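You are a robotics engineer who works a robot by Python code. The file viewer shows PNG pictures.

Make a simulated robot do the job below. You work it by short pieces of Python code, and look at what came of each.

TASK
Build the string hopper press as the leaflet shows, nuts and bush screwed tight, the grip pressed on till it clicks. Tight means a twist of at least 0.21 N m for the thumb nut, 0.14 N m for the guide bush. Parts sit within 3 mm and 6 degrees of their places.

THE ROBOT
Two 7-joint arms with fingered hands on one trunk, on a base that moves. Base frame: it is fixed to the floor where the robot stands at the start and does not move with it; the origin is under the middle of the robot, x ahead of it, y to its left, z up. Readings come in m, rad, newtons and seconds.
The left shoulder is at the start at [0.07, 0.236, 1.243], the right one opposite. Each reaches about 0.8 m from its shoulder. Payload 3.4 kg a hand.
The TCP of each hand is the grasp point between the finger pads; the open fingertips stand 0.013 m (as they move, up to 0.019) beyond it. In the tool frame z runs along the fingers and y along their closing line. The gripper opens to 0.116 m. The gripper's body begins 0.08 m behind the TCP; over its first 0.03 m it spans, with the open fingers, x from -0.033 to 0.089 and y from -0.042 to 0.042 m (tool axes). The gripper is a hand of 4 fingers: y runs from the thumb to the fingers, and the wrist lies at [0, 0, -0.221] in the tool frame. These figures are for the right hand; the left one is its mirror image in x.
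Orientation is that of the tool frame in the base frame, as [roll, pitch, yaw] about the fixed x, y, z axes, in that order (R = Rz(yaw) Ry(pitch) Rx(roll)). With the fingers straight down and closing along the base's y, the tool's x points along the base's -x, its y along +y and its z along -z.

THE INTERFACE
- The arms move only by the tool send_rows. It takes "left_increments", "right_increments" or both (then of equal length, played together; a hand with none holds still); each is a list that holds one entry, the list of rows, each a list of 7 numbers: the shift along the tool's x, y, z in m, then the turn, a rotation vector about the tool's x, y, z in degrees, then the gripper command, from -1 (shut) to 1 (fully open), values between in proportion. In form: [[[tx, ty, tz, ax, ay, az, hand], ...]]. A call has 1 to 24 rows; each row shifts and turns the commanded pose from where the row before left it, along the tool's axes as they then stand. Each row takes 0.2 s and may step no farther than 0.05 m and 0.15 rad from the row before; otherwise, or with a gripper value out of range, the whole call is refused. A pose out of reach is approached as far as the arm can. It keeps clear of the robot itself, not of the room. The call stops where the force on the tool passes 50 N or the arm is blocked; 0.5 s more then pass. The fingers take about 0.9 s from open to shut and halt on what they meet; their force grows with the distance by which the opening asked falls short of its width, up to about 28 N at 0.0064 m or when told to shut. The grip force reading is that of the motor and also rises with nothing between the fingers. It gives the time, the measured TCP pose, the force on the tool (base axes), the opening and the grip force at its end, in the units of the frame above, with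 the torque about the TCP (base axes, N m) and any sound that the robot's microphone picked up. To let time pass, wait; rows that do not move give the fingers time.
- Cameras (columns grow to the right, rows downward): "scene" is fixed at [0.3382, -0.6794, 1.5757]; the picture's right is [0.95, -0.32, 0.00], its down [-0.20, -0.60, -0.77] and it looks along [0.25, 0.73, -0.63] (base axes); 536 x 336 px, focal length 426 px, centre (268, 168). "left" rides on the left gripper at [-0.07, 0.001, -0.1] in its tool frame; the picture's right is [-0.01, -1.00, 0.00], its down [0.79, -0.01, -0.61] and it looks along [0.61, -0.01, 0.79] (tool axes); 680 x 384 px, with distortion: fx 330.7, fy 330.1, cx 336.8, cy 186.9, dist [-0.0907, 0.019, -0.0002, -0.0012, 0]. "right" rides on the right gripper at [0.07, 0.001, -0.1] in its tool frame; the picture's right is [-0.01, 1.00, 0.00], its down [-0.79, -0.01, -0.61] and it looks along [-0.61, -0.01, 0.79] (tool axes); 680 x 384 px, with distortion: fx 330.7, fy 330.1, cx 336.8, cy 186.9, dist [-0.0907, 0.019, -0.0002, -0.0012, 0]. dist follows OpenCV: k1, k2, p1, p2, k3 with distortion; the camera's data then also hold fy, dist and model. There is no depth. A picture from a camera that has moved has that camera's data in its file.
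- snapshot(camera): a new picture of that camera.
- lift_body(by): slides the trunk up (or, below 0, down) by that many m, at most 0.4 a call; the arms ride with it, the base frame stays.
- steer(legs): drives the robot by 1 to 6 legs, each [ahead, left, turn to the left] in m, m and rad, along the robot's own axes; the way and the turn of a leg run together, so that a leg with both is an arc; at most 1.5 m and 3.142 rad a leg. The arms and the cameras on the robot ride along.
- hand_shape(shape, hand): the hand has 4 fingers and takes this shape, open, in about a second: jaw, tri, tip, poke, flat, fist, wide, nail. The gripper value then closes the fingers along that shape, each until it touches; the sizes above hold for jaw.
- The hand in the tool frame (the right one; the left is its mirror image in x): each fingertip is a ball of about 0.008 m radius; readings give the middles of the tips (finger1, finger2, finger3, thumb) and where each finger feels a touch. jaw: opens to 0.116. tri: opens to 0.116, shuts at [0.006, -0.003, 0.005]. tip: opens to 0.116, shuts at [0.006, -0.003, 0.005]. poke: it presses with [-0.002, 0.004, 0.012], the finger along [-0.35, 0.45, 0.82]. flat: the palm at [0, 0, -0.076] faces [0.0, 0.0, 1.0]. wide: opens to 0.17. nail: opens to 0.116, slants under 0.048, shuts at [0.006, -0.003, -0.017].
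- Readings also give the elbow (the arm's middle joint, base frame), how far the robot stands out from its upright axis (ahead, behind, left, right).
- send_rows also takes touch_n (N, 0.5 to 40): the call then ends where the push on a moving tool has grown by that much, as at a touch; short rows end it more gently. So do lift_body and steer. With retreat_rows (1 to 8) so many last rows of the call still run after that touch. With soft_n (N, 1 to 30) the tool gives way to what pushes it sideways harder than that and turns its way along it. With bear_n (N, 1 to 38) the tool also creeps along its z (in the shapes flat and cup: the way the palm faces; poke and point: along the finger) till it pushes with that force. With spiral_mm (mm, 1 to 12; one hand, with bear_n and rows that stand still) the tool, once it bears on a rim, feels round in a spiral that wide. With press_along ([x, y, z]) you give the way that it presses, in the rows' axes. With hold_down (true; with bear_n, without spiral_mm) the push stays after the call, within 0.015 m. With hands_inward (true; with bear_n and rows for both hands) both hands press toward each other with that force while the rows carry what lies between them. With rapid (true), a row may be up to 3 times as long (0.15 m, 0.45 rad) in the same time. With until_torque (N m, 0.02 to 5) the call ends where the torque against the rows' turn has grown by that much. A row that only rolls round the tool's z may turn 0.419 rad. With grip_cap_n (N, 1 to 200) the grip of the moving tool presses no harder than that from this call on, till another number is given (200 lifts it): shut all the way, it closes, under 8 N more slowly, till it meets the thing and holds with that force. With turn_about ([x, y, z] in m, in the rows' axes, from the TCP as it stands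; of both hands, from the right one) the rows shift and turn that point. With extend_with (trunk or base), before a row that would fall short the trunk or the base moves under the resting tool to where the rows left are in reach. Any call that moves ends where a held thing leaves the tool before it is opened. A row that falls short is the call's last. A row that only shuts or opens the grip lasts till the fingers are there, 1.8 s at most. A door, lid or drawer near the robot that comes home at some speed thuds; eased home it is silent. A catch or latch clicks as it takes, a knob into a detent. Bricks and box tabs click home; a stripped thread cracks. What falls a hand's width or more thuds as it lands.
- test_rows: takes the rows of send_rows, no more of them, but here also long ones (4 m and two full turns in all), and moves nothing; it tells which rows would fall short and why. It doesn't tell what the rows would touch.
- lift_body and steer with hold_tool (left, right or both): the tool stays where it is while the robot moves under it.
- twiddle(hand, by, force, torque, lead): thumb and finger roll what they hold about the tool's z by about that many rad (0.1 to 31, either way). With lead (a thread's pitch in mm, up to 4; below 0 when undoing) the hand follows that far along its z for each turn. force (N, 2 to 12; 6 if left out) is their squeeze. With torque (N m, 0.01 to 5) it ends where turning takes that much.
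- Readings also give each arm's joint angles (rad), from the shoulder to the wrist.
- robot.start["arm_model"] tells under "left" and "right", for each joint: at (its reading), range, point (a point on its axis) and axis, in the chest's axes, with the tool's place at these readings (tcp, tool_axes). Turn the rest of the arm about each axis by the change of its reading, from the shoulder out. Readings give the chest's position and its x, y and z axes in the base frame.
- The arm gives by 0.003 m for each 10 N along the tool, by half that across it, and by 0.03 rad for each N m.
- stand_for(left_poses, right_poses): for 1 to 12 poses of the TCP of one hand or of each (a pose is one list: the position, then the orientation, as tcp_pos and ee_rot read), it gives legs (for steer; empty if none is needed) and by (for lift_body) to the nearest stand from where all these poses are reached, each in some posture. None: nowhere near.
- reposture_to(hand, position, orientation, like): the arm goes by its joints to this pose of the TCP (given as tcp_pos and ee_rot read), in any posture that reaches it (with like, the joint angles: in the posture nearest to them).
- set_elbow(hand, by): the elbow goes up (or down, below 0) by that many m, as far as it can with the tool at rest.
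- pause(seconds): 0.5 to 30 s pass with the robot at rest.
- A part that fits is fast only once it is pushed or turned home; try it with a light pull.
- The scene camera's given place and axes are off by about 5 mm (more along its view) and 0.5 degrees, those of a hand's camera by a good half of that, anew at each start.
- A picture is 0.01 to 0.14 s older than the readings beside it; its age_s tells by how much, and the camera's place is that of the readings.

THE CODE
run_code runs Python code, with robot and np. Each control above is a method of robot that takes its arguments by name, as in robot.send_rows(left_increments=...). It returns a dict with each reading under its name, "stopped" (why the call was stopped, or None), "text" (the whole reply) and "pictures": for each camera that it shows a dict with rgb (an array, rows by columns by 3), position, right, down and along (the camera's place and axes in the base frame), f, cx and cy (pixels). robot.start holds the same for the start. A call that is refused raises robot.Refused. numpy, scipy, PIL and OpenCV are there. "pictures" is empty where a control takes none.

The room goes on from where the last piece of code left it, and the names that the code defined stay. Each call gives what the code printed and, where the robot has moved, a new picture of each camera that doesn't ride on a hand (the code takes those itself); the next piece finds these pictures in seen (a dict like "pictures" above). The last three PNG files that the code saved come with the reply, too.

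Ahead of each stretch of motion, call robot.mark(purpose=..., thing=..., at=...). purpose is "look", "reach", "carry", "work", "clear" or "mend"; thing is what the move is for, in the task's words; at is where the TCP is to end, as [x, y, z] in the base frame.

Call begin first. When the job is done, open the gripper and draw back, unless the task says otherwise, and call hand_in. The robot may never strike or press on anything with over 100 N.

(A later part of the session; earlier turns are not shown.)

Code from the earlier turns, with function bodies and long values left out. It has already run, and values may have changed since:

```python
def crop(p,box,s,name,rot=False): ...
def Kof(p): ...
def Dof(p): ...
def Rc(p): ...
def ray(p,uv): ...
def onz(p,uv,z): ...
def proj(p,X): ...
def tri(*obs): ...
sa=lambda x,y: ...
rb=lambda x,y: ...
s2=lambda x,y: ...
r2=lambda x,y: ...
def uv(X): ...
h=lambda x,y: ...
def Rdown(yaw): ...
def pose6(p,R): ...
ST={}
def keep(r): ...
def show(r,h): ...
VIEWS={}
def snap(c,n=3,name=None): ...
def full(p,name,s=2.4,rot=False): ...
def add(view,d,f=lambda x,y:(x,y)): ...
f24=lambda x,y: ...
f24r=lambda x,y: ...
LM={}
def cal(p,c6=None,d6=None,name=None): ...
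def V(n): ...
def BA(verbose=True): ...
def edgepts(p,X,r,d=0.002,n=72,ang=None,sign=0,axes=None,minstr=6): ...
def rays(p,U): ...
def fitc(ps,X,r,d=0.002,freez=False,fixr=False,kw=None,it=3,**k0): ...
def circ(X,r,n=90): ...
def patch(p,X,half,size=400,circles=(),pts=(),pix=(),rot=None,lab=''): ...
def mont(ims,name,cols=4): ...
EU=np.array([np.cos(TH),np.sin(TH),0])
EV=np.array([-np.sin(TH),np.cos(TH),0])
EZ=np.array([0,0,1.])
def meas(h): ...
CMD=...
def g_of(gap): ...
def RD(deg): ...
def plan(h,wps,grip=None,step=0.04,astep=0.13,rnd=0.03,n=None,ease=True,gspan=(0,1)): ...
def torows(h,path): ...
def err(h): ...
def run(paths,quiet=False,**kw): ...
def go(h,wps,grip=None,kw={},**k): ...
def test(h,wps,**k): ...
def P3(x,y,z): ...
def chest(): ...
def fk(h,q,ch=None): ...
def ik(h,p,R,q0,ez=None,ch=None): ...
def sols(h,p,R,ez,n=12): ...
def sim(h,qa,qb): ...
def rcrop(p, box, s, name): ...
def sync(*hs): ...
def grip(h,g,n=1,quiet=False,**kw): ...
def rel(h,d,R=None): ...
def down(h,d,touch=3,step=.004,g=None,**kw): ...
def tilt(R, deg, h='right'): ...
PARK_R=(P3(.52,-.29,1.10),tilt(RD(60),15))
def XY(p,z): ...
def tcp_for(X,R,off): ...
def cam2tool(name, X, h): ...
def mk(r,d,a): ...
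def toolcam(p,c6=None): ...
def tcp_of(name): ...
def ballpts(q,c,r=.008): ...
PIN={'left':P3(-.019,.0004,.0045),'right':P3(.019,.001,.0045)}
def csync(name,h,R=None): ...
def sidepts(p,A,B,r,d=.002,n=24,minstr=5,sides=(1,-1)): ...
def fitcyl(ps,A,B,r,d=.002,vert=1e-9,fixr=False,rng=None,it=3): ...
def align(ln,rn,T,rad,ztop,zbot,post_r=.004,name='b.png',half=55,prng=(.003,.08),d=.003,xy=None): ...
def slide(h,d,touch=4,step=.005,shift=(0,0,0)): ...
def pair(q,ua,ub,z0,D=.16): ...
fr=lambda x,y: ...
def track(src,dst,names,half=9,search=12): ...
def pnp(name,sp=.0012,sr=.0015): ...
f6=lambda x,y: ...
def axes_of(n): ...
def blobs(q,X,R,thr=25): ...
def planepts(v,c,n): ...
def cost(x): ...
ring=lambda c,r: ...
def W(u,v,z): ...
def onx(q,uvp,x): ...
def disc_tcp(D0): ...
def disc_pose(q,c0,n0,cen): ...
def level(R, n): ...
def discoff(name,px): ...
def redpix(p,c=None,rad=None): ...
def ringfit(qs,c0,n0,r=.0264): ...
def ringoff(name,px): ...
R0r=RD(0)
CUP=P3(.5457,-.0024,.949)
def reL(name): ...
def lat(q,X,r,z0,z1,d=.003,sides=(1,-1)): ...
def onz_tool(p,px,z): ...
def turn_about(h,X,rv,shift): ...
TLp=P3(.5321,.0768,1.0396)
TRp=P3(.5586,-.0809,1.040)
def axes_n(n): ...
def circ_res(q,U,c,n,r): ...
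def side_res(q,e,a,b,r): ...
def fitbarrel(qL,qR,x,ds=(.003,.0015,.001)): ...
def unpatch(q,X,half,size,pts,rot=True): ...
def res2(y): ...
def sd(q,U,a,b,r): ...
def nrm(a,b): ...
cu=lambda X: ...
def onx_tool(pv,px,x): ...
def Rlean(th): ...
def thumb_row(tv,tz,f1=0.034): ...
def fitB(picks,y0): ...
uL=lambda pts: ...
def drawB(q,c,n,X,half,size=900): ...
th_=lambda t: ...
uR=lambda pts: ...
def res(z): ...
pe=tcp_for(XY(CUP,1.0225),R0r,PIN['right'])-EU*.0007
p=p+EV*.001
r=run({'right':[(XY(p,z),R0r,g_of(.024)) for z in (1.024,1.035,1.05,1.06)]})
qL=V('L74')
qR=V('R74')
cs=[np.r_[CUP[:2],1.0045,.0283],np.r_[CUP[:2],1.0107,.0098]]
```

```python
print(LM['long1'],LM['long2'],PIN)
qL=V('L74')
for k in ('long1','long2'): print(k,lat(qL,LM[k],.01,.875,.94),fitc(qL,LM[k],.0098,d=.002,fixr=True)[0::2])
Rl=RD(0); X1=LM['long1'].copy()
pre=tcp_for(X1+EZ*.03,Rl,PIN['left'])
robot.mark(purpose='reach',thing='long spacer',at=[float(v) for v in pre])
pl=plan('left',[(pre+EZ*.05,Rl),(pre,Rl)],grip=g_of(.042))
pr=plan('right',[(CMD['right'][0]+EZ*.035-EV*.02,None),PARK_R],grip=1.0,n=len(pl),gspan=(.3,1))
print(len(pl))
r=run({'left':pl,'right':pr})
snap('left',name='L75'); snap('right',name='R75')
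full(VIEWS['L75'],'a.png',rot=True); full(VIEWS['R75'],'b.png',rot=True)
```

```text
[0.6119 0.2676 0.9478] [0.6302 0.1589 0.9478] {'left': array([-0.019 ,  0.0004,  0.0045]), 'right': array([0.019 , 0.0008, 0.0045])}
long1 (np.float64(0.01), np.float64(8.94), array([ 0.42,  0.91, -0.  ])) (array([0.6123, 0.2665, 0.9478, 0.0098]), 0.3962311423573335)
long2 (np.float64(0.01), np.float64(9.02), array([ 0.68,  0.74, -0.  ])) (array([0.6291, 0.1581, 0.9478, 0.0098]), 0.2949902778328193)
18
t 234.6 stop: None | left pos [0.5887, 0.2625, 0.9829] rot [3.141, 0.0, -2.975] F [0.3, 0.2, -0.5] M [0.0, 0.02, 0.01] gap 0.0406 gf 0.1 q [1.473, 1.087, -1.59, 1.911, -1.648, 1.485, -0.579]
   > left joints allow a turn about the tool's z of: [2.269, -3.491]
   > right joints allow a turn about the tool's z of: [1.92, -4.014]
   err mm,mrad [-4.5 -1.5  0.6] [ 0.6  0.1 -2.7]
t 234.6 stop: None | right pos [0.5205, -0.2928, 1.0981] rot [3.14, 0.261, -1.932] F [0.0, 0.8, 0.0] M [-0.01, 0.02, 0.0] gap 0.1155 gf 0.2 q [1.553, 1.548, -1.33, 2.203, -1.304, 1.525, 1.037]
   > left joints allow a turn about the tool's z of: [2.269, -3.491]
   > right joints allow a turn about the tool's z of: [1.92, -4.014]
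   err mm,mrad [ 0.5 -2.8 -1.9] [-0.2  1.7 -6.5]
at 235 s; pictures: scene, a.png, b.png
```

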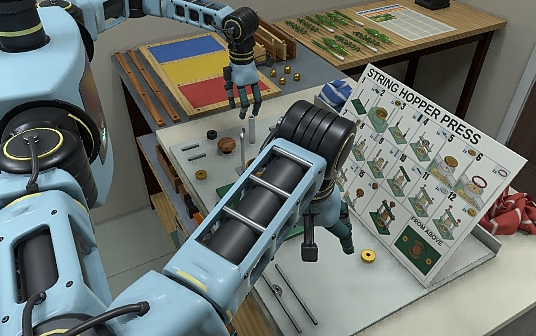

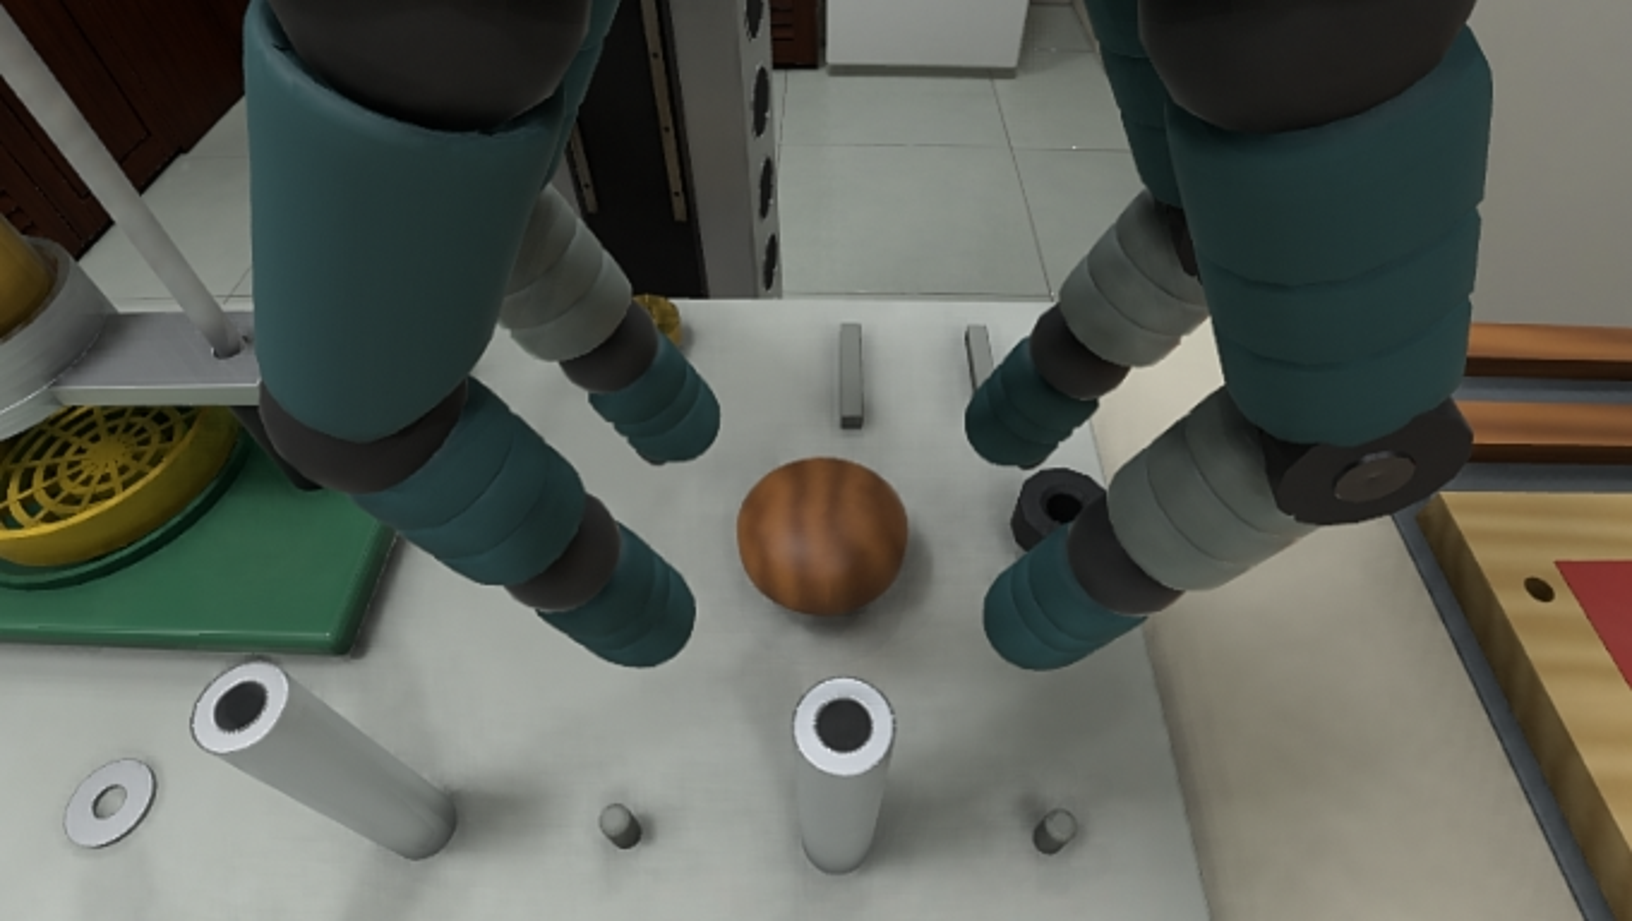

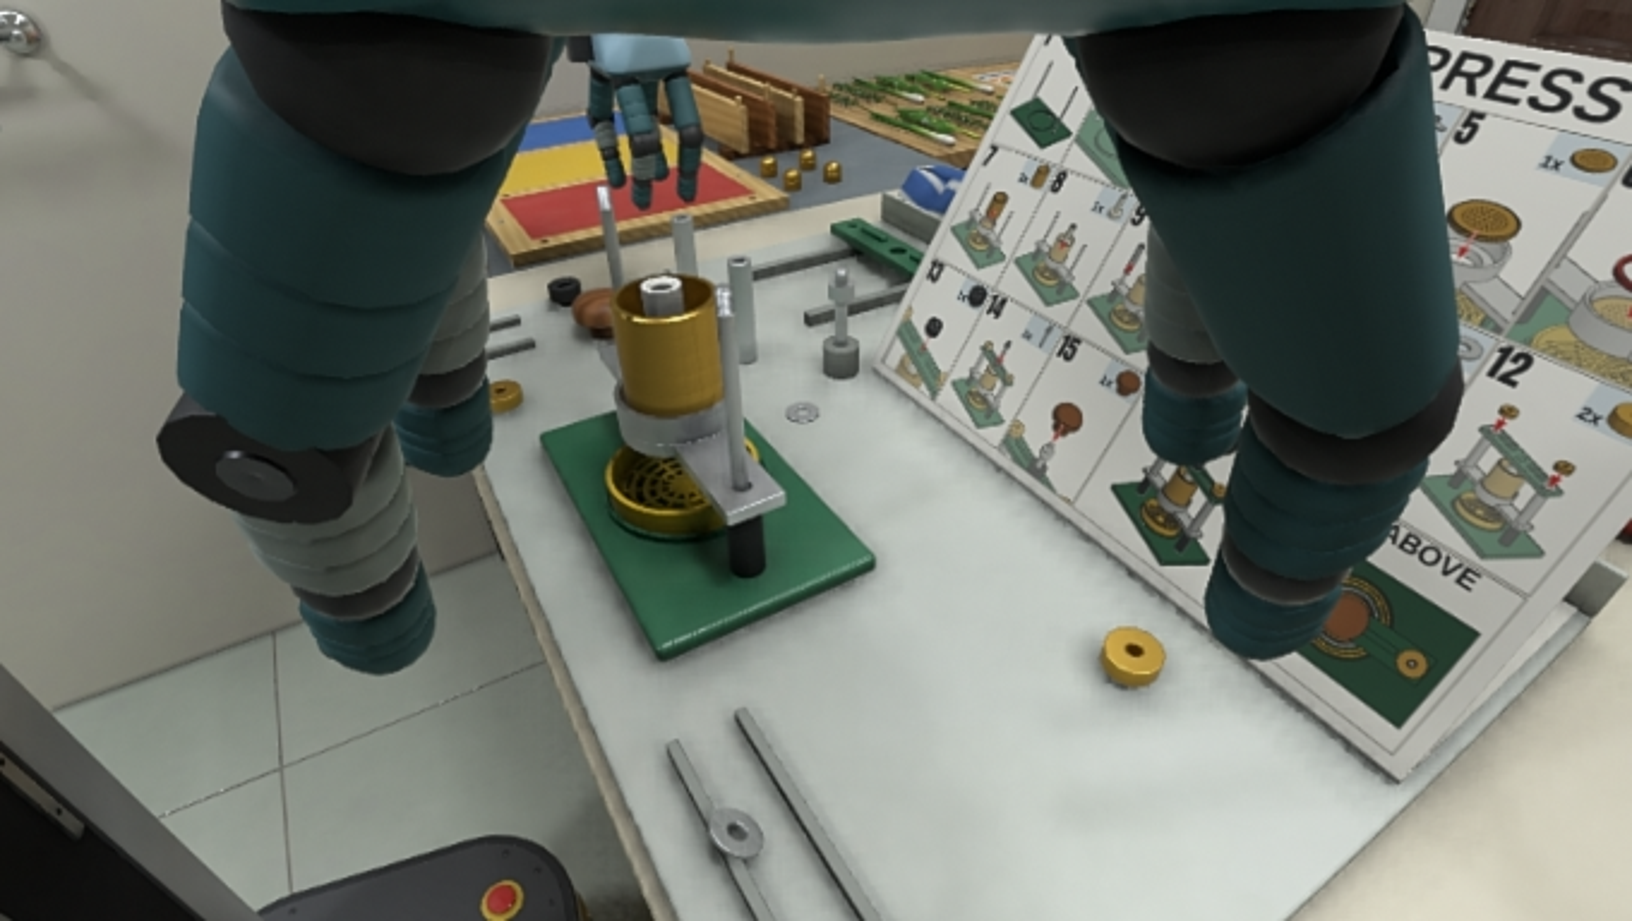

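```python
q=V('L75')
x,E,e=fitc(q,LM['long1'],.009,d=.003,fixr=True,ang=(100,280)); x,E,e=fitc(q,x[:3],.009,d=.001); print(x,e)
x2,E2,e=fitc(q,LM['long2'],.009,d=.002); print(x2,e)
Xt=cam2tool('L75',x[:3],'left'); print('tool',Xt, 'tcp of view',tcp_of('L75')[0],'cmd',CMD['left'][0])
print(ST['left_fingertips'])
```

```text
[0.6122 0.2672 0.9478 0.0085] 0.14115322038067818
[0.6302 0.159  0.9478 0.0086] 0.1321115607186562
tool [-0.0235  0.0018  0.0359] tcp of view [0.5894 0.2616 0.9837] cmd [0.5932 0.264  0.9823]
[[-0.0191, 0.0285, 0.0042], [0.0185, 0.0294, 0.0039], [0.0193, -0.0287, 0.0041], [-0.0179, -0.0286, 0.0046]]
at 235 s; pictures: none, as the robot has not moved
```

```python
X1=x[:3].copy(); X2=x2[:3].copy()
pg=tcp_for(X1-EZ*.011,Rl,PIN['left'])+EU*.001
robot.mark(purpose='reach',thing='long spacer',at=[float(v) for v in pg])
r=go('left',[(pg,Rl)],grip=g_of(.032),step=.015)
snap('left',name='L76'); q=V('L76')
x,E,e=fitc(q,X1,.0087,d=.003,fixr=True); x,E,e=fitc(q,x[:3],.0087,d=.001,fixr=True); print(x,e,'tool',cam2tool('L76',x[:3],'left'))
mont([patch(q,X1,90,700,rot=True,pix=E[0])],'a.png',1)
```

```text
t 236.0 stop: None | left pos [0.5923, 0.2611, 0.9407] rot [3.141, 0.0, -2.975] F [-0.1, -0.1, -1.4] M [0.01, 0.02, 0.02] gap 0.0324 gf 0.0 q [1.398, 1.059, -1.625, 1.868, -1.712, 1.4, -0.585]
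   > left joints allow a turn about the tool's z of: [2.443, -3.491]
   err mm,mrad [-2.2 -2.7 -0.6] [ 0.6  0.1 -2.7]
[0.6117 0.2678 0.9478 0.0087] 0.26988313520743246 tool [-0.0206  0.0026 -0.004 ]
at 236 s; pictures: scene, a.png
```

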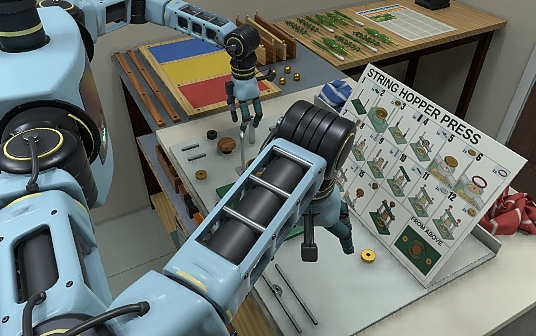

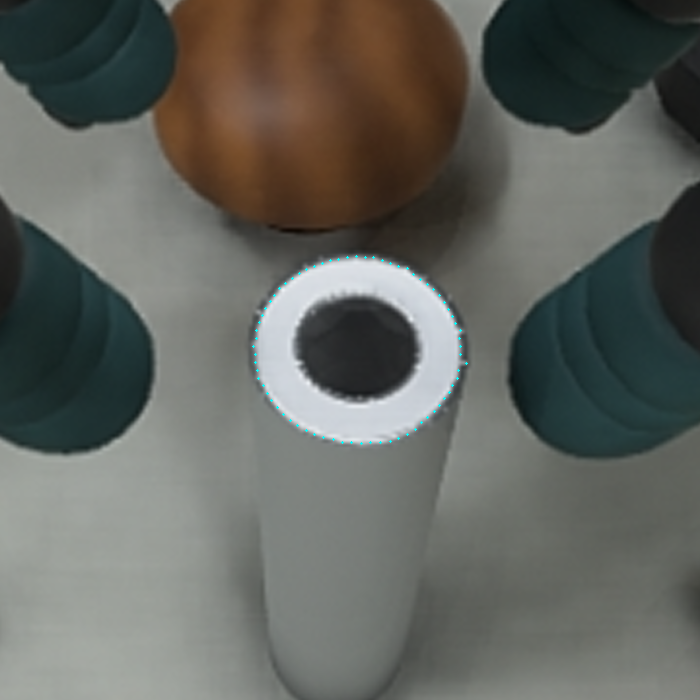

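```python
p=CMD['left'][0]+Rl@P3(-.0016,.0022,0)
r=run({'left':[(p,Rl,g_of(.026)),(p,Rl,g_of(.02))]},quiet=True,grip_cap_n=10)
r=grip('left',-1,n=3,grip_cap_n=10)
LS=.0845
def over(T,gap): return tcp_for(T+EZ*(gap+LS-.0085),Rl,PIN['left'])
pe=over(TRp,.007)
robot.mark(purpose='carry',thing='long spacer',at=[float(v) for v in pe])
r=go('left',[(p+EZ*.025,Rl)],step=.012,kw=dict(),ease=True)
print(r['left_fingertips'])
r=go('left',[(XY(p,1.10)-EV*.03,Rl),(XY(W(0,.12,0),1.15)-EU*.019,Rl),(pe+EZ*.022,Rl),(pe,Rl)],rnd=.03)
snap('left',name='L77'); snap('right',name='R77')
full(VIEWS['L77'],'a.png',rot=True)
res_=align('L77','R77',TRp,.009,TRp[2]+.07,TRp[2]+.007)
```

```text
t 238.8 stop: None | left pos [0.5941, 0.2641, 0.9426] rot [3.141, 0.0, -2.975] F [0.2, 0.3, -0.5] M [0.02, -0.02, -0.01] gap 0.0137 gf 9.9 q [1.396, 1.063, -1.625, 1.864, -1.712, 1.398, -0.592]
   > left_touch: [[-0.0202, 0.0078, 0.0041], -, -, [-0.02, -0.0097, 0.0037]]
   > left joints allow a turn about the tool's z of: [2.269, -3.491]
   err mm,mrad [-1.7 -2.1  1.3] [ 0.6  0.1 -2.7]
   tips [[-0.0185, 0.0142, 0.0042], [0.0194, 0.0062, 0.0011], [0.0197, -0.0064, 0.0007], [-0.0173, -0.0149, 0.0044]]
t 240.0 stop: None | left pos [0.5927, 0.2644, 0.9653] rot [-3.14, 0.0, -2.973] F [-1.5, 0.1, -0.3] M [-0.01, 0.0, 0.02] gap 0.0136 gf 10.3 q [1.433, 1.079, -1.593, 1.888, -1.677, 1.454, -0.59]
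   > left_touch: [[-0.02, 0.0081, 0.0041], -, -, [-0.0194, -0.0091, 0.0032]]
   > left joints allow a turn about the tool's z of: [2.269, -3.491]
   err mm,mrad [-3.1 -1.8 -1. ] [-1.6 -0.3 -0.7]
[[-0.0185, 0.0142, 0.0042], [0.0194, 0.0062, 0.0011], [0.0197, -0.0064, 0.0007], [-0.0173, -0.0149, 0.0044]]
t 243.5 stop: None | left pos [0.5353, -0.087, 1.1276] rot [3.139, -0.002, -2.975] F [0.0, -1.2, 0.4] M [0.0, 0.08, -0.03] gap 0.0131 gf 9.6 q [1.805, 0.014, -1.494, 1.471, -1.346, 1.672, 0.072]
   > left_touch: [[-0.0205, 0.0083, 0.0039], -, -, [-0.0199, -0.0092, 0.0049]]
   > left joints allow a turn about the tool's z of: [2.967, -3.316]
   err mm,mrad [-4.6 -2.5  0.1] [ 2.2  2.4 -2.7]
post [ 0.5588 -0.0827  1.037 ] 0.19 part [ 0.5548 -0.0844  1.05  ] [ 0.5561 -0.085   1.11  ] 0.1 offset mm [-4.  -1.7]
at 244 s; pictures: scene, a.png, b.png
```

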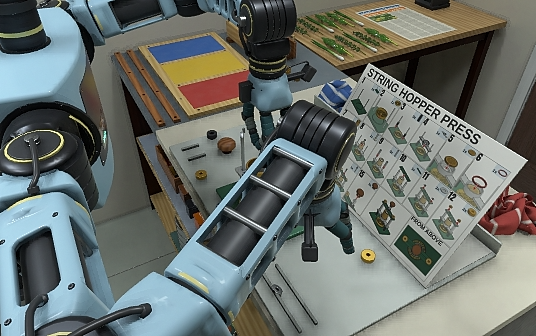

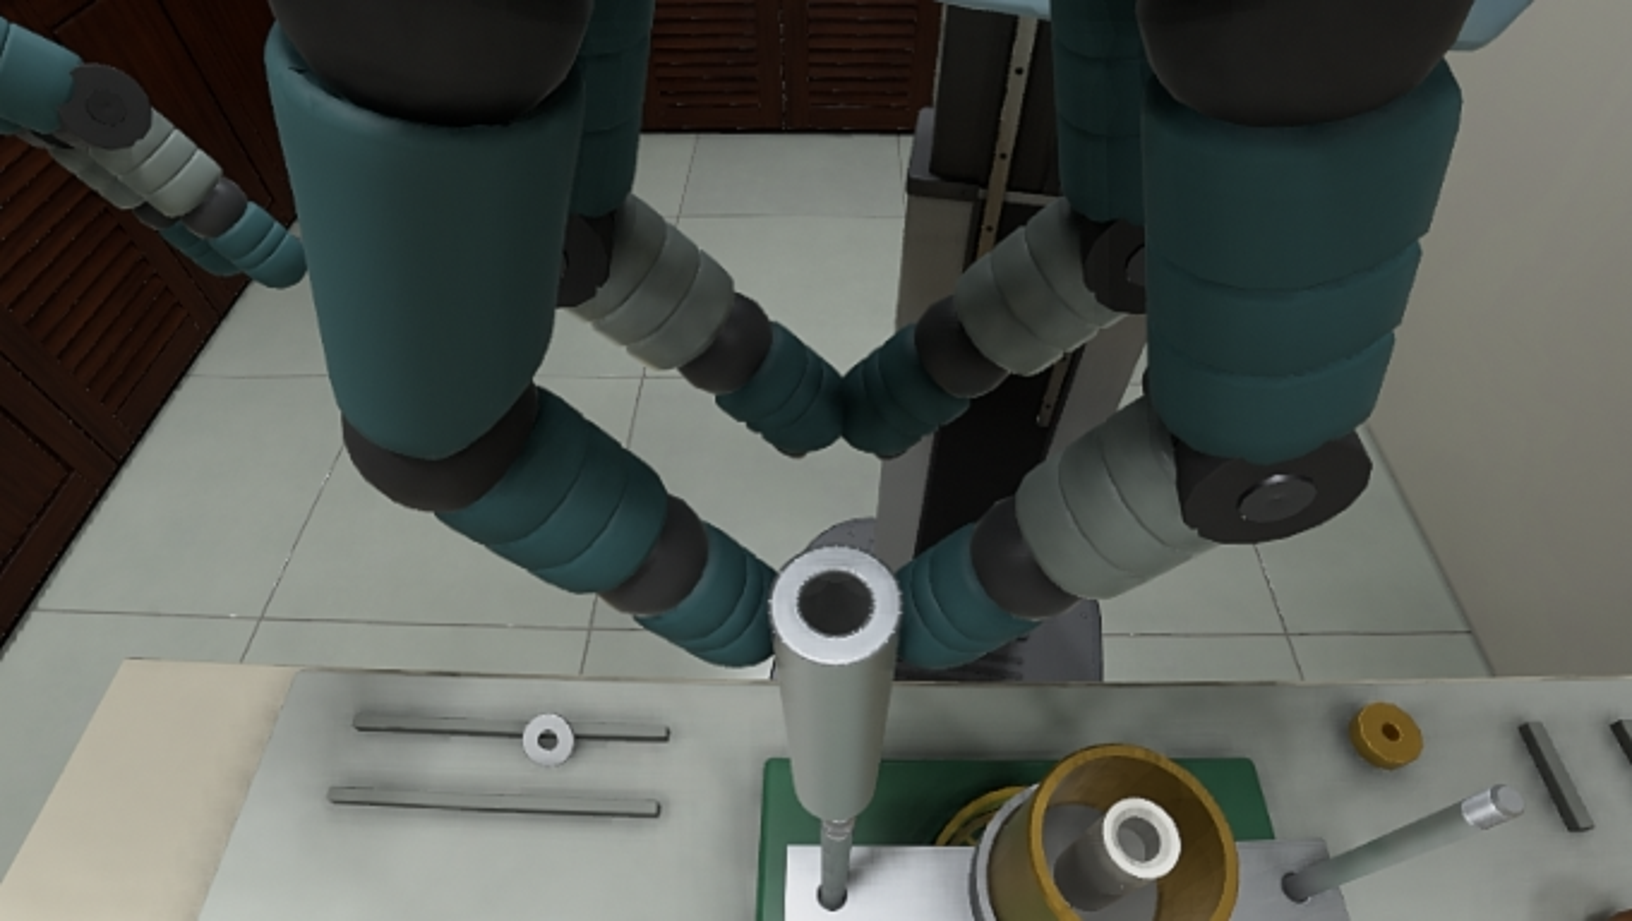

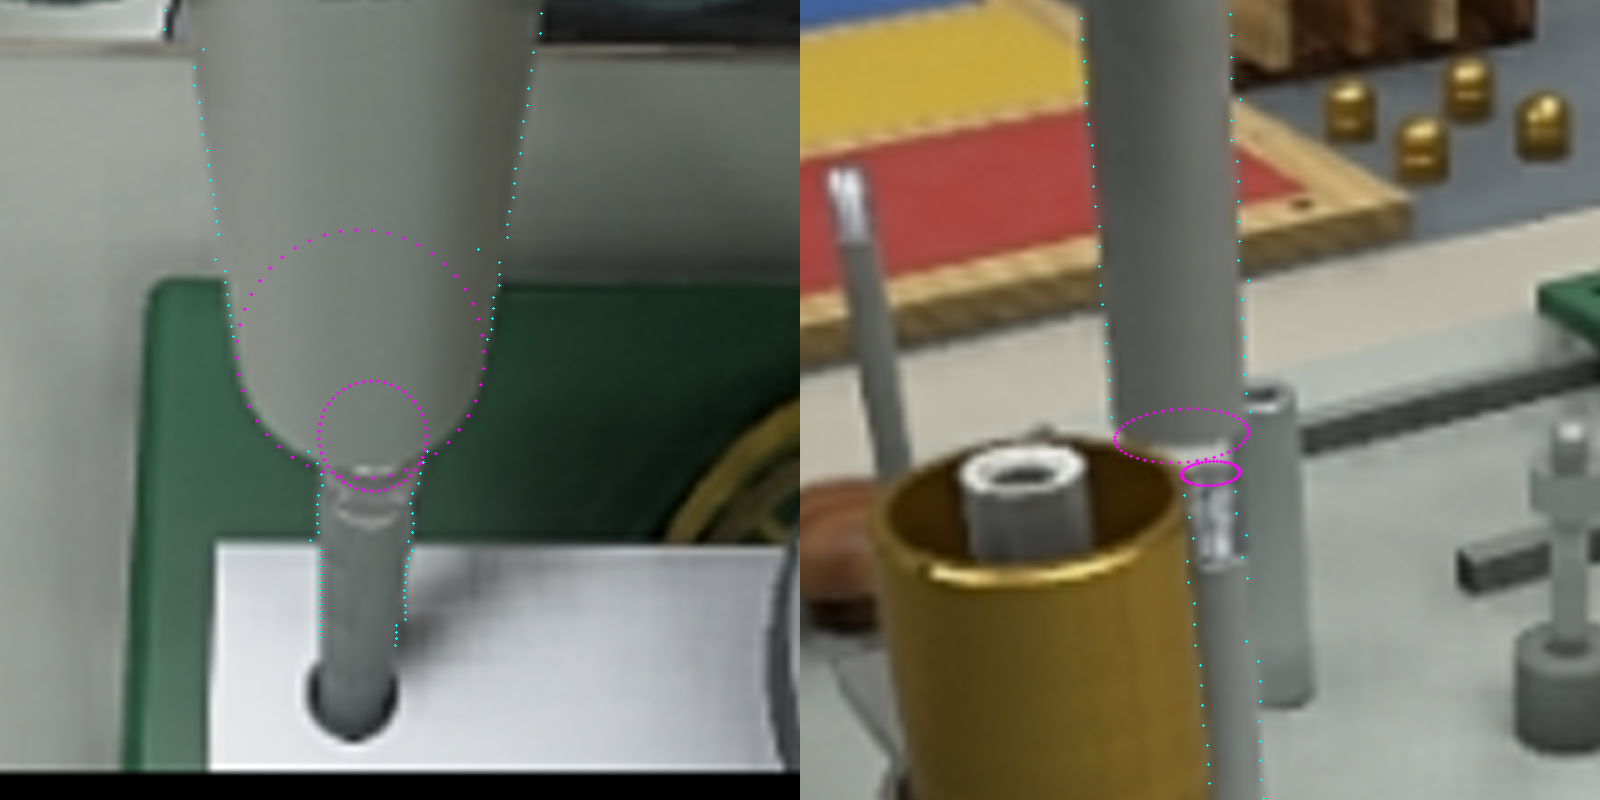

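```python
CMD['left']=(CMD['left'][0]+P3(-.0035,-.002,0),CMD['left'][1])
p=CMD['left'][0]+P3(.004,.0017,-.004)
r=go('left',[(p,Rl)],step=.004)
snap('left',name='L78'); snap('right',name='R78')
res_=align('L78','R78',TRp,.009,TRp[2]+.066,TRp[2]+.004)
```

```text
t 245.2 stop: None | left pos [0.54, -0.0832, 1.1249] rot [3.141, 0.0, -2.973] F [-0.1, -0.7, -0.1] M [-0.01, 0.03, 0.0] gap 0.0131 gf 10.3 q [1.798, 0.026, -1.499, 1.473, -1.353, 1.665, 0.061]
   > left_touch: [[-0.0201, 0.0088, 0.0035], -, -, [-0.0193, -0.0094, 0.003]]
   > left joints allow a turn about the tool's z of: [2.967, -3.316]
   err mm,mrad [-0.4  1.6  1.4] [ 0.6  0.1 -0.7]
post [ 0.5598 -0.0812  1.037 ] 0.27 part [ 0.5597 -0.0804  1.047 ] [ 0.561  -0.0811  1.106 ] 0.2 offset mm [-0.1  0.8]
at 245 s; pictures: scene, b.png
```

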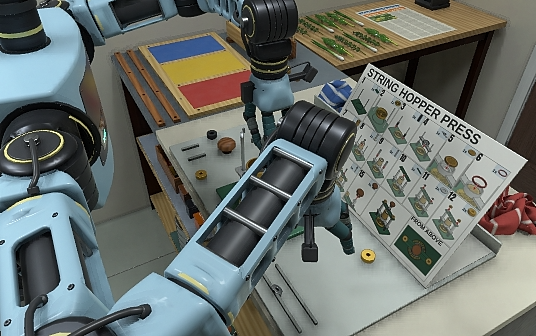

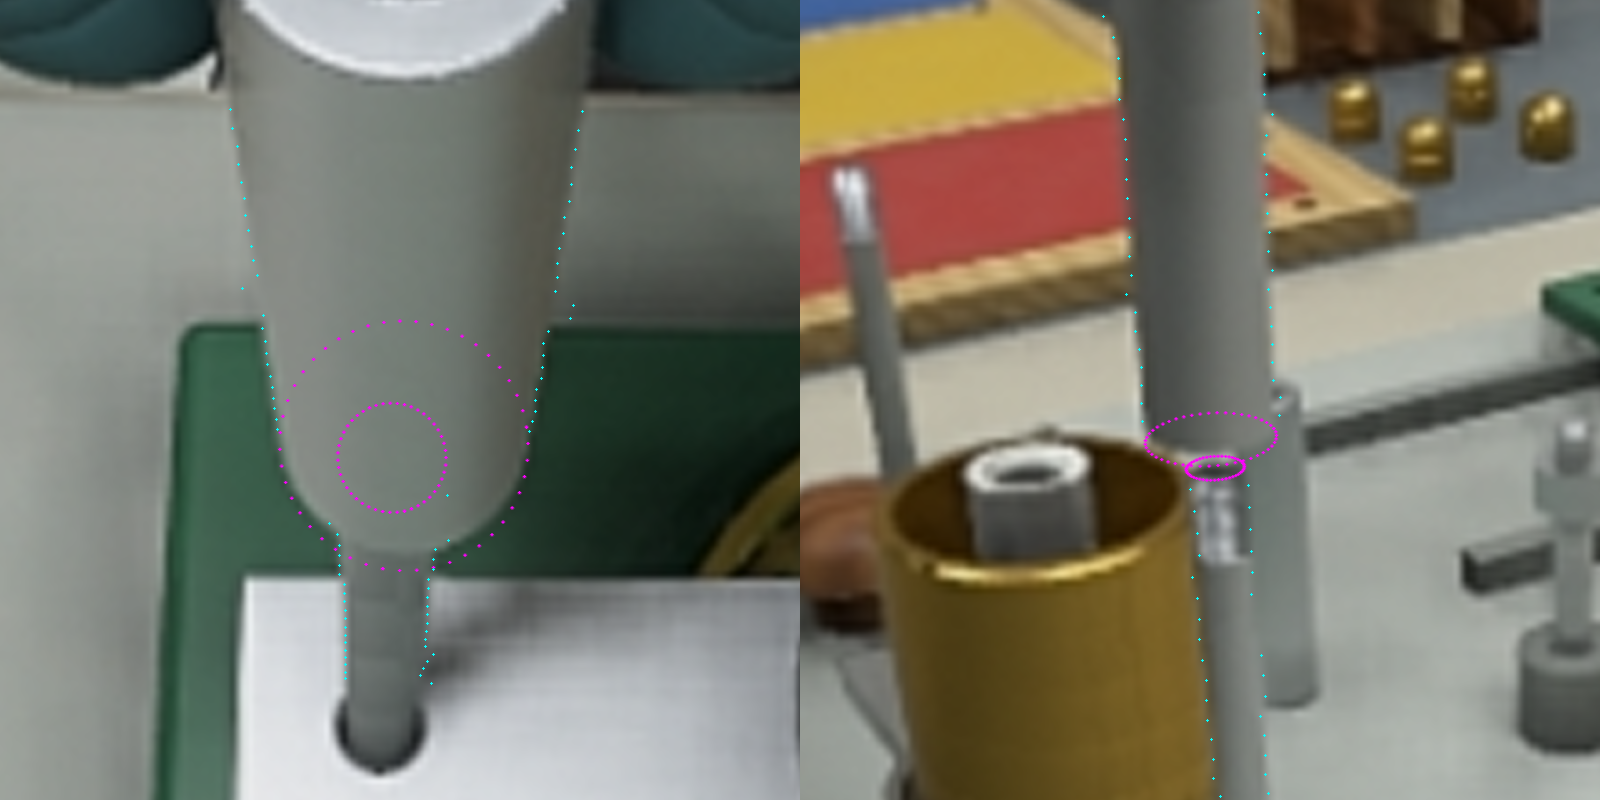

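```python
p=CMD['left'][0]
robot.mark(purpose='carry',thing='long spacer',at=[float(v) for v in p-EZ*.114])
n=24; rows=[(p+P3(0,-.0006,0)+P3(-.0013,.0006,0)*min(1,max(0,(i-2)/12))-EZ*.118*(i+1)/n,Rl,-1) for i in range(n)]
r=run({'left':rows},touch_n=3.5); CMD['left']=(CMD['left'][0],Rl)
snap('left',name='L79'); snap('right',name='R79')
mont([patch(V('L79'),XY(TRp,.99),110,800,rot=True),patch(V('R79'),XY(TRp,.98),70,800,rot=True)],'b.png',2)
```

```text
t 246.9 stop: stopped in row 6 (left hand): the force on the tool changed by as much as was asked; the commanded pose now lies on the row's line, as far along as the tool got | left pos [0.54, -0.0844, 1.104] rot [3.141, 0.0, -2.975] F [0.2, -0.3, -0.7] M [-0.03, 0.03, -0.01] gap 0.0133 gf 9.6 q [1.768, 0.031, -1.525, 1.494, -1.379, 1.634, 0.066]
   > left_touch: [[-0.0199, 0.0088, 0.0043], -, -, [-0.02, -0.0095, 0.004]]
   > left joints allow a turn about the tool's z of: [2.967, -2.967]
   > stopped in row 6 (left hand): the force on the tool changed by as much as was asked; the commanded pose now lies on the row's line, as far along as the tool got
   err mm,mrad [ 0.9  0.4 98.5] [ 0.6  0.1 -2.7]
at 247 s; pictures: scene, b.png
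```

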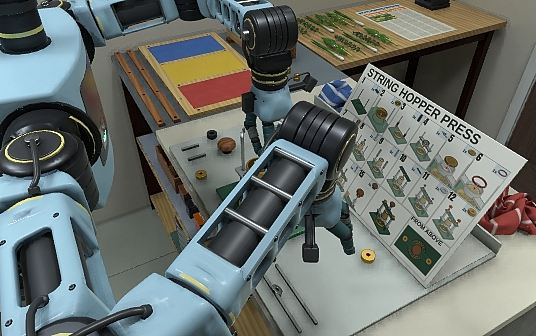

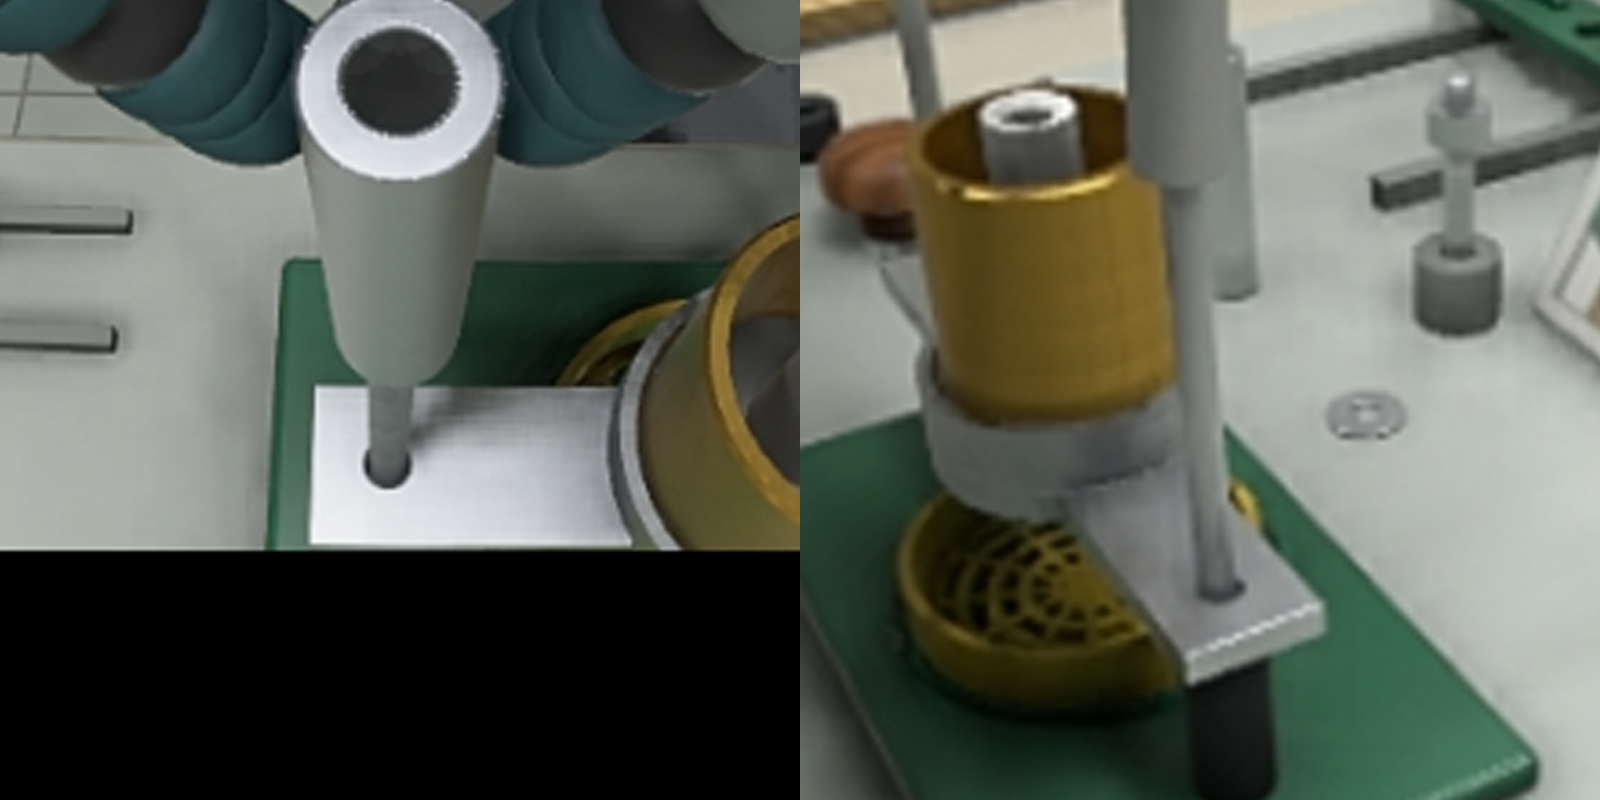

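```python
p=CMD['left'][0]
n=20; rows=[(p+P3(-.0013,.0008,0)*min(1,(i+1)/5)-EZ*.097*(i+1)/n,Rl,-1) for i in range(n)]
r=run({'left':rows},touch_n=5); CMD['left']=(CMD['left'][0],Rl)
snap('left',name='L79'); snap('right',name='R79')
mont([patch(V('L79'),XY(TRp,.99),110,800,rot=True),patch(V('R79'),XY(TRp,.98),70,800,rot=True)],'b.png',2)
```

```text
t 251.4 stop: None | left pos [0.5371, -0.0849, 1.0083] rot [3.141, -0.002, -2.975] F [-4.1, 0.5, 0.8] M [0.0, 0.01, 0.03] gap 0.0143 gf 9.9 q [1.621, 0.03, -1.67, 1.531, -1.515, 1.475, 0.091]
   > left_touch: [[-0.0205, 0.0079, 0.0043], -, -, [-0.0197, -0.0093, 0.0042]]
   > left joints allow a turn about the tool's z of: [2.967, -2.967]
   err mm,mrad [-1.6 -1.3  1.3] [ 0.3  2.1 -2.7]
at 251 s; pictures: scene, b.png
```

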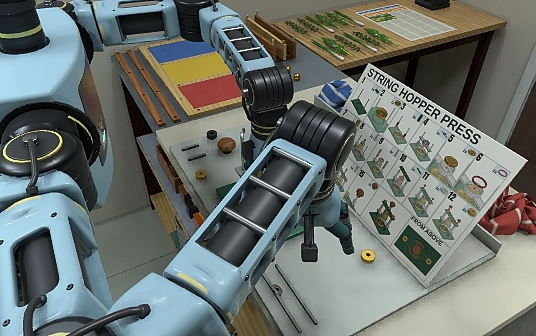

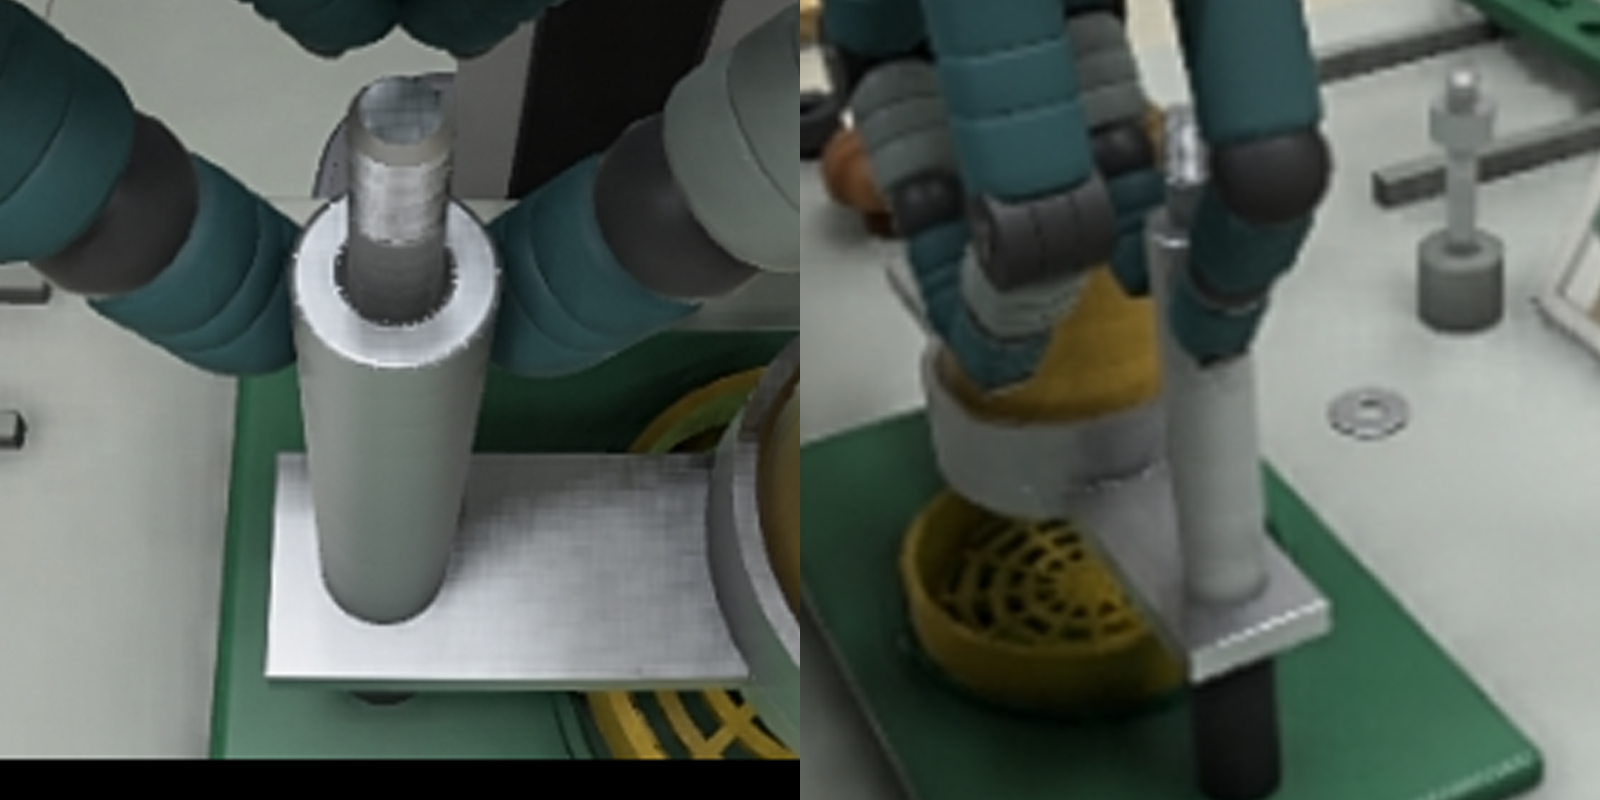

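```python
p=CMD['left'][0]-EU*.0008
robot.mark(purpose='clear',thing='long spacer',at=[float(v) for v in XY(p,1.08)])
r=run({'left':[(p,Rl,g_of(.036)),(p,Rl,g_of(.036))]},quiet=True)
pre=tcp_for(X2+EZ*.02,Rl,PIN['left'])
robot.mark(purpose='reach',thing='long spacer',at=[float(v) for v in pre])
r=go('left',[(XY(p,1.095),Rl),(XY(pre,1.09),Rl),(pre,Rl)],rnd=.03)
snap('left',name='L80'); snap('right',name='R80'); q=V('L80')
x,E,e=fitc(q,X2,.0087,d=.003,fixr=True,ang=(100,280)); x,E,e=fitc(q,x[:3],.0087,d=.001,fixr=True); print(x,e,'tool',cam2tool('L80',x[:3],'left'))
mont([patch(q,X2,90,800,rot=True,pix=E[0]),patch(V('R80'),XY(TRp,.98),70,800,rot=True,circles=[np.r_[TRp[:2],1.017,.009]])],'a.png',2)
print(lat(V('R80'),TLp,.004,.99,1.03),lat(V('R80'),TRp,.004,1.02,1.036))
```

```text
t 256.8 stop: None | left pos [0.6101, 0.1565, 0.9706] rot [3.141, -0.002, -2.975] F [0.5, 0.0, -0.5] M [-0.02, 0.02, -0.02] gap 0.035 gf 0.1 q [1.517, 0.742, -1.674, 1.772, -1.637, 1.442, -0.37]
   > left joints allow a turn about the tool's z of: [2.618, -3.316]
   err mm,mrad [-1.5  1.1 -1.7] [ 0.3  2.1 -2.7]
[0.6312 0.158  0.9478 0.0087] 0.3496984635014311 tool [-0.0204  0.0004  0.0238]
(np.float64(-1.37), np.float64(3.7), array([-1. ,  0.1,  0. ])) (np.float64(-0.56), np.float64(2.55), array([-0.97,  0.23,  0.  ]))
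at 257 s; pictures: scene, a.png
```

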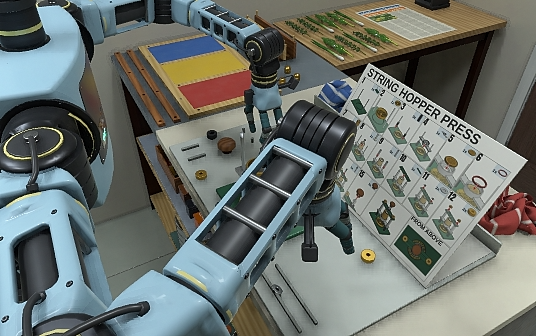

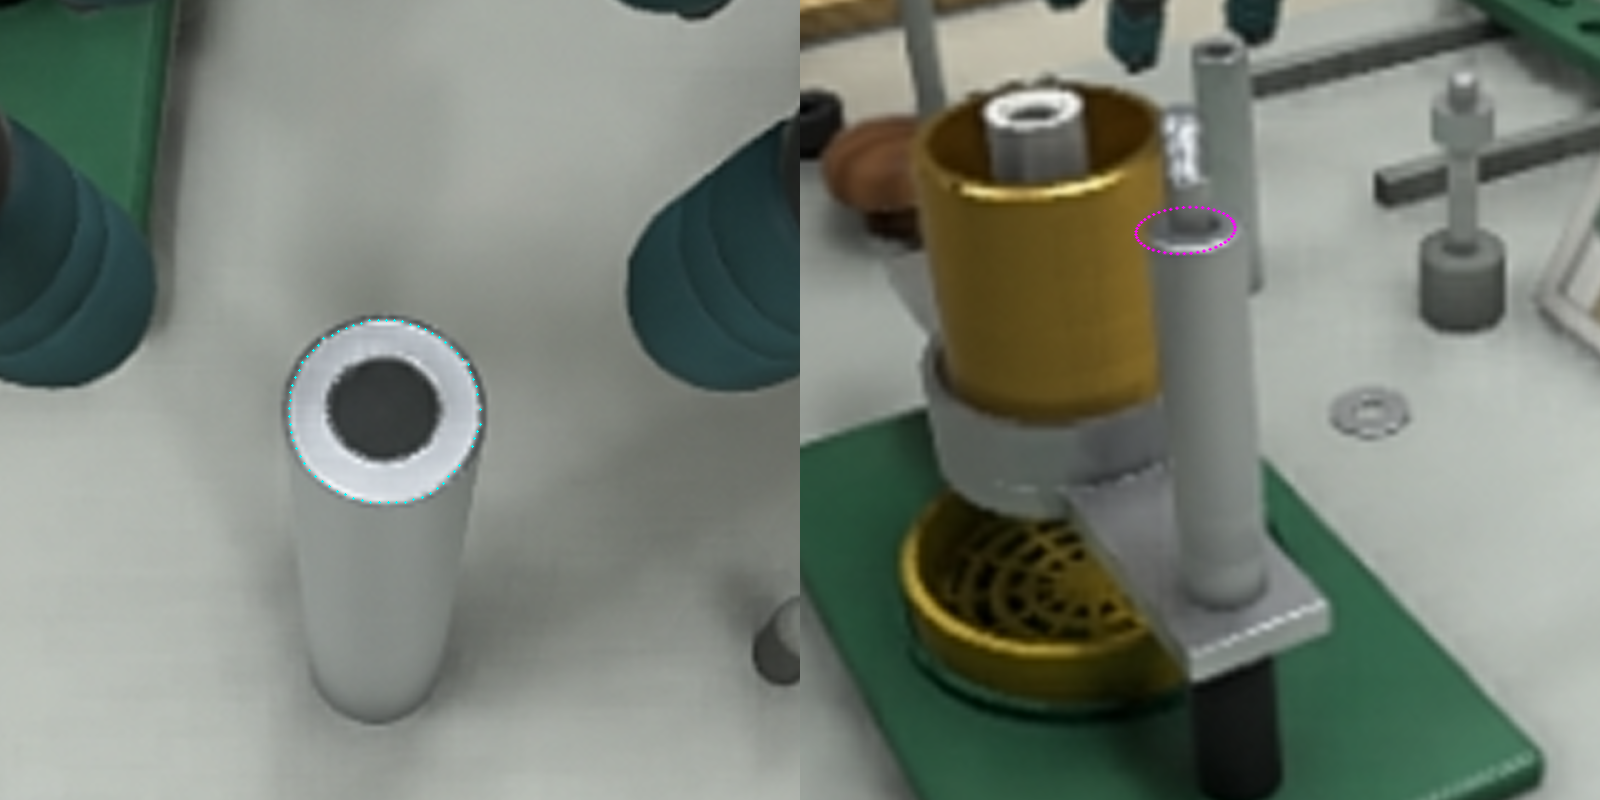

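```python
p=CMD['left'][0]+EU*.0013-EZ*.029
robot.mark(purpose='reach',thing='long spacer',at=[float(v) for v in p])
r=go('left',[(p,Rl)],grip=g_of(.026),step=.014,kw=dict(grip_cap_n=10))
r=grip('left',-1,n=3,grip_cap_n=10)
pe=over(TLp,.004)
robot.mark(purpose='carry',thing='long spacer',at=[float(v) for v in pe])
path=plan('left',[(p+EZ*.025,Rl)],step=.012)[:-1]; CM=CMD['left']; CMD['left']=path[-1][:2]
path+=plan('left',[(XY(p,1.12)-EU*.01,Rl),(pe+EZ*.025+EU*.015,Rl),(pe,Rl)],rnd=.025,step=.035); CMD['left']=CM
r=run({'left':path})
snap('left',name='L81'); snap('right',name='R81')
res_=align('L81','R81',TLp,.009,TLp[2]+.066,TLp[2]+.005,prng=(.003,.035))
```

```text
t 258.6 stop: None | left pos [0.6127, 0.1562, 0.9442] rot [3.141, 0.0, -2.975] F [0.6, -0.3, 0.1] M [0.03, 0.0, -0.04] gap 0.0249 gf 0.2 q [1.48, 0.73, -1.691, 1.745, -1.67, 1.403, -0.377]
   > left joints allow a turn about the tool's z of: [2.618, -3.316]
   err mm,mrad [-0.2  0.5  0.9] [ 0.6  0.1 -2.7]
t 260.3 stop: None | left pos [0.6125, 0.1559, 0.9455] rot [3.141, 0.0, -2.975] F [-0.4, 0.3, 0.2] M [0.01, 0.01, -0.01] gap 0.0079 gf 6.2 q [1.48, 0.726, -1.691, 1.744, -1.67, 1.405, -0.377]
   > left_touch: [[-0.017, 0.0117, 0.0049], -, -, [-0.0185, -0.0071, 0.0033]]
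   > left joints allow a turn about the tool's z of: [2.618, -3.316]
   err mm,mrad [-0.4  0.2  2.2] [ 0.6  0.1 -2.7]
   tips [[-0.0187, 0.0156, 0.0043], [0.0196, 0.0047, 0.0035], [0.019, -0.0072, 0.0038], [-0.0191, -0.0127, 0.0038]]
t 263.4 stop: None | left pos [0.5136, 0.0718, 1.1243] rot [3.141, 0.0, -2.973] F [0.8, -0.6, -0.6] M [0.02, 0.01, -0.02] gap 0.0066 gf 10.2 q [1.796, 0.597, -1.457, 2.012, -1.299, 1.703, 0.038]
   > left_touch: [[-0.0176, 0.0102, 0.0042], -, -, [-0.0174, -0.0075, 0.0039]]
   > left joints allow a turn about the tool's z of: [2.967, -3.665]
   err mm,mrad [ 0.2 -1.4  0.2] [ 0.6  0.1 -0.7]
post [0.5319 0.0754 1.0366] 0.11 part [0.5304 0.074  1.0476] [0.5292 0.0756 1.1056] 0.21 offset mm [-1.5 -1.4]
at 263 s; pictures: scene, b.png
```

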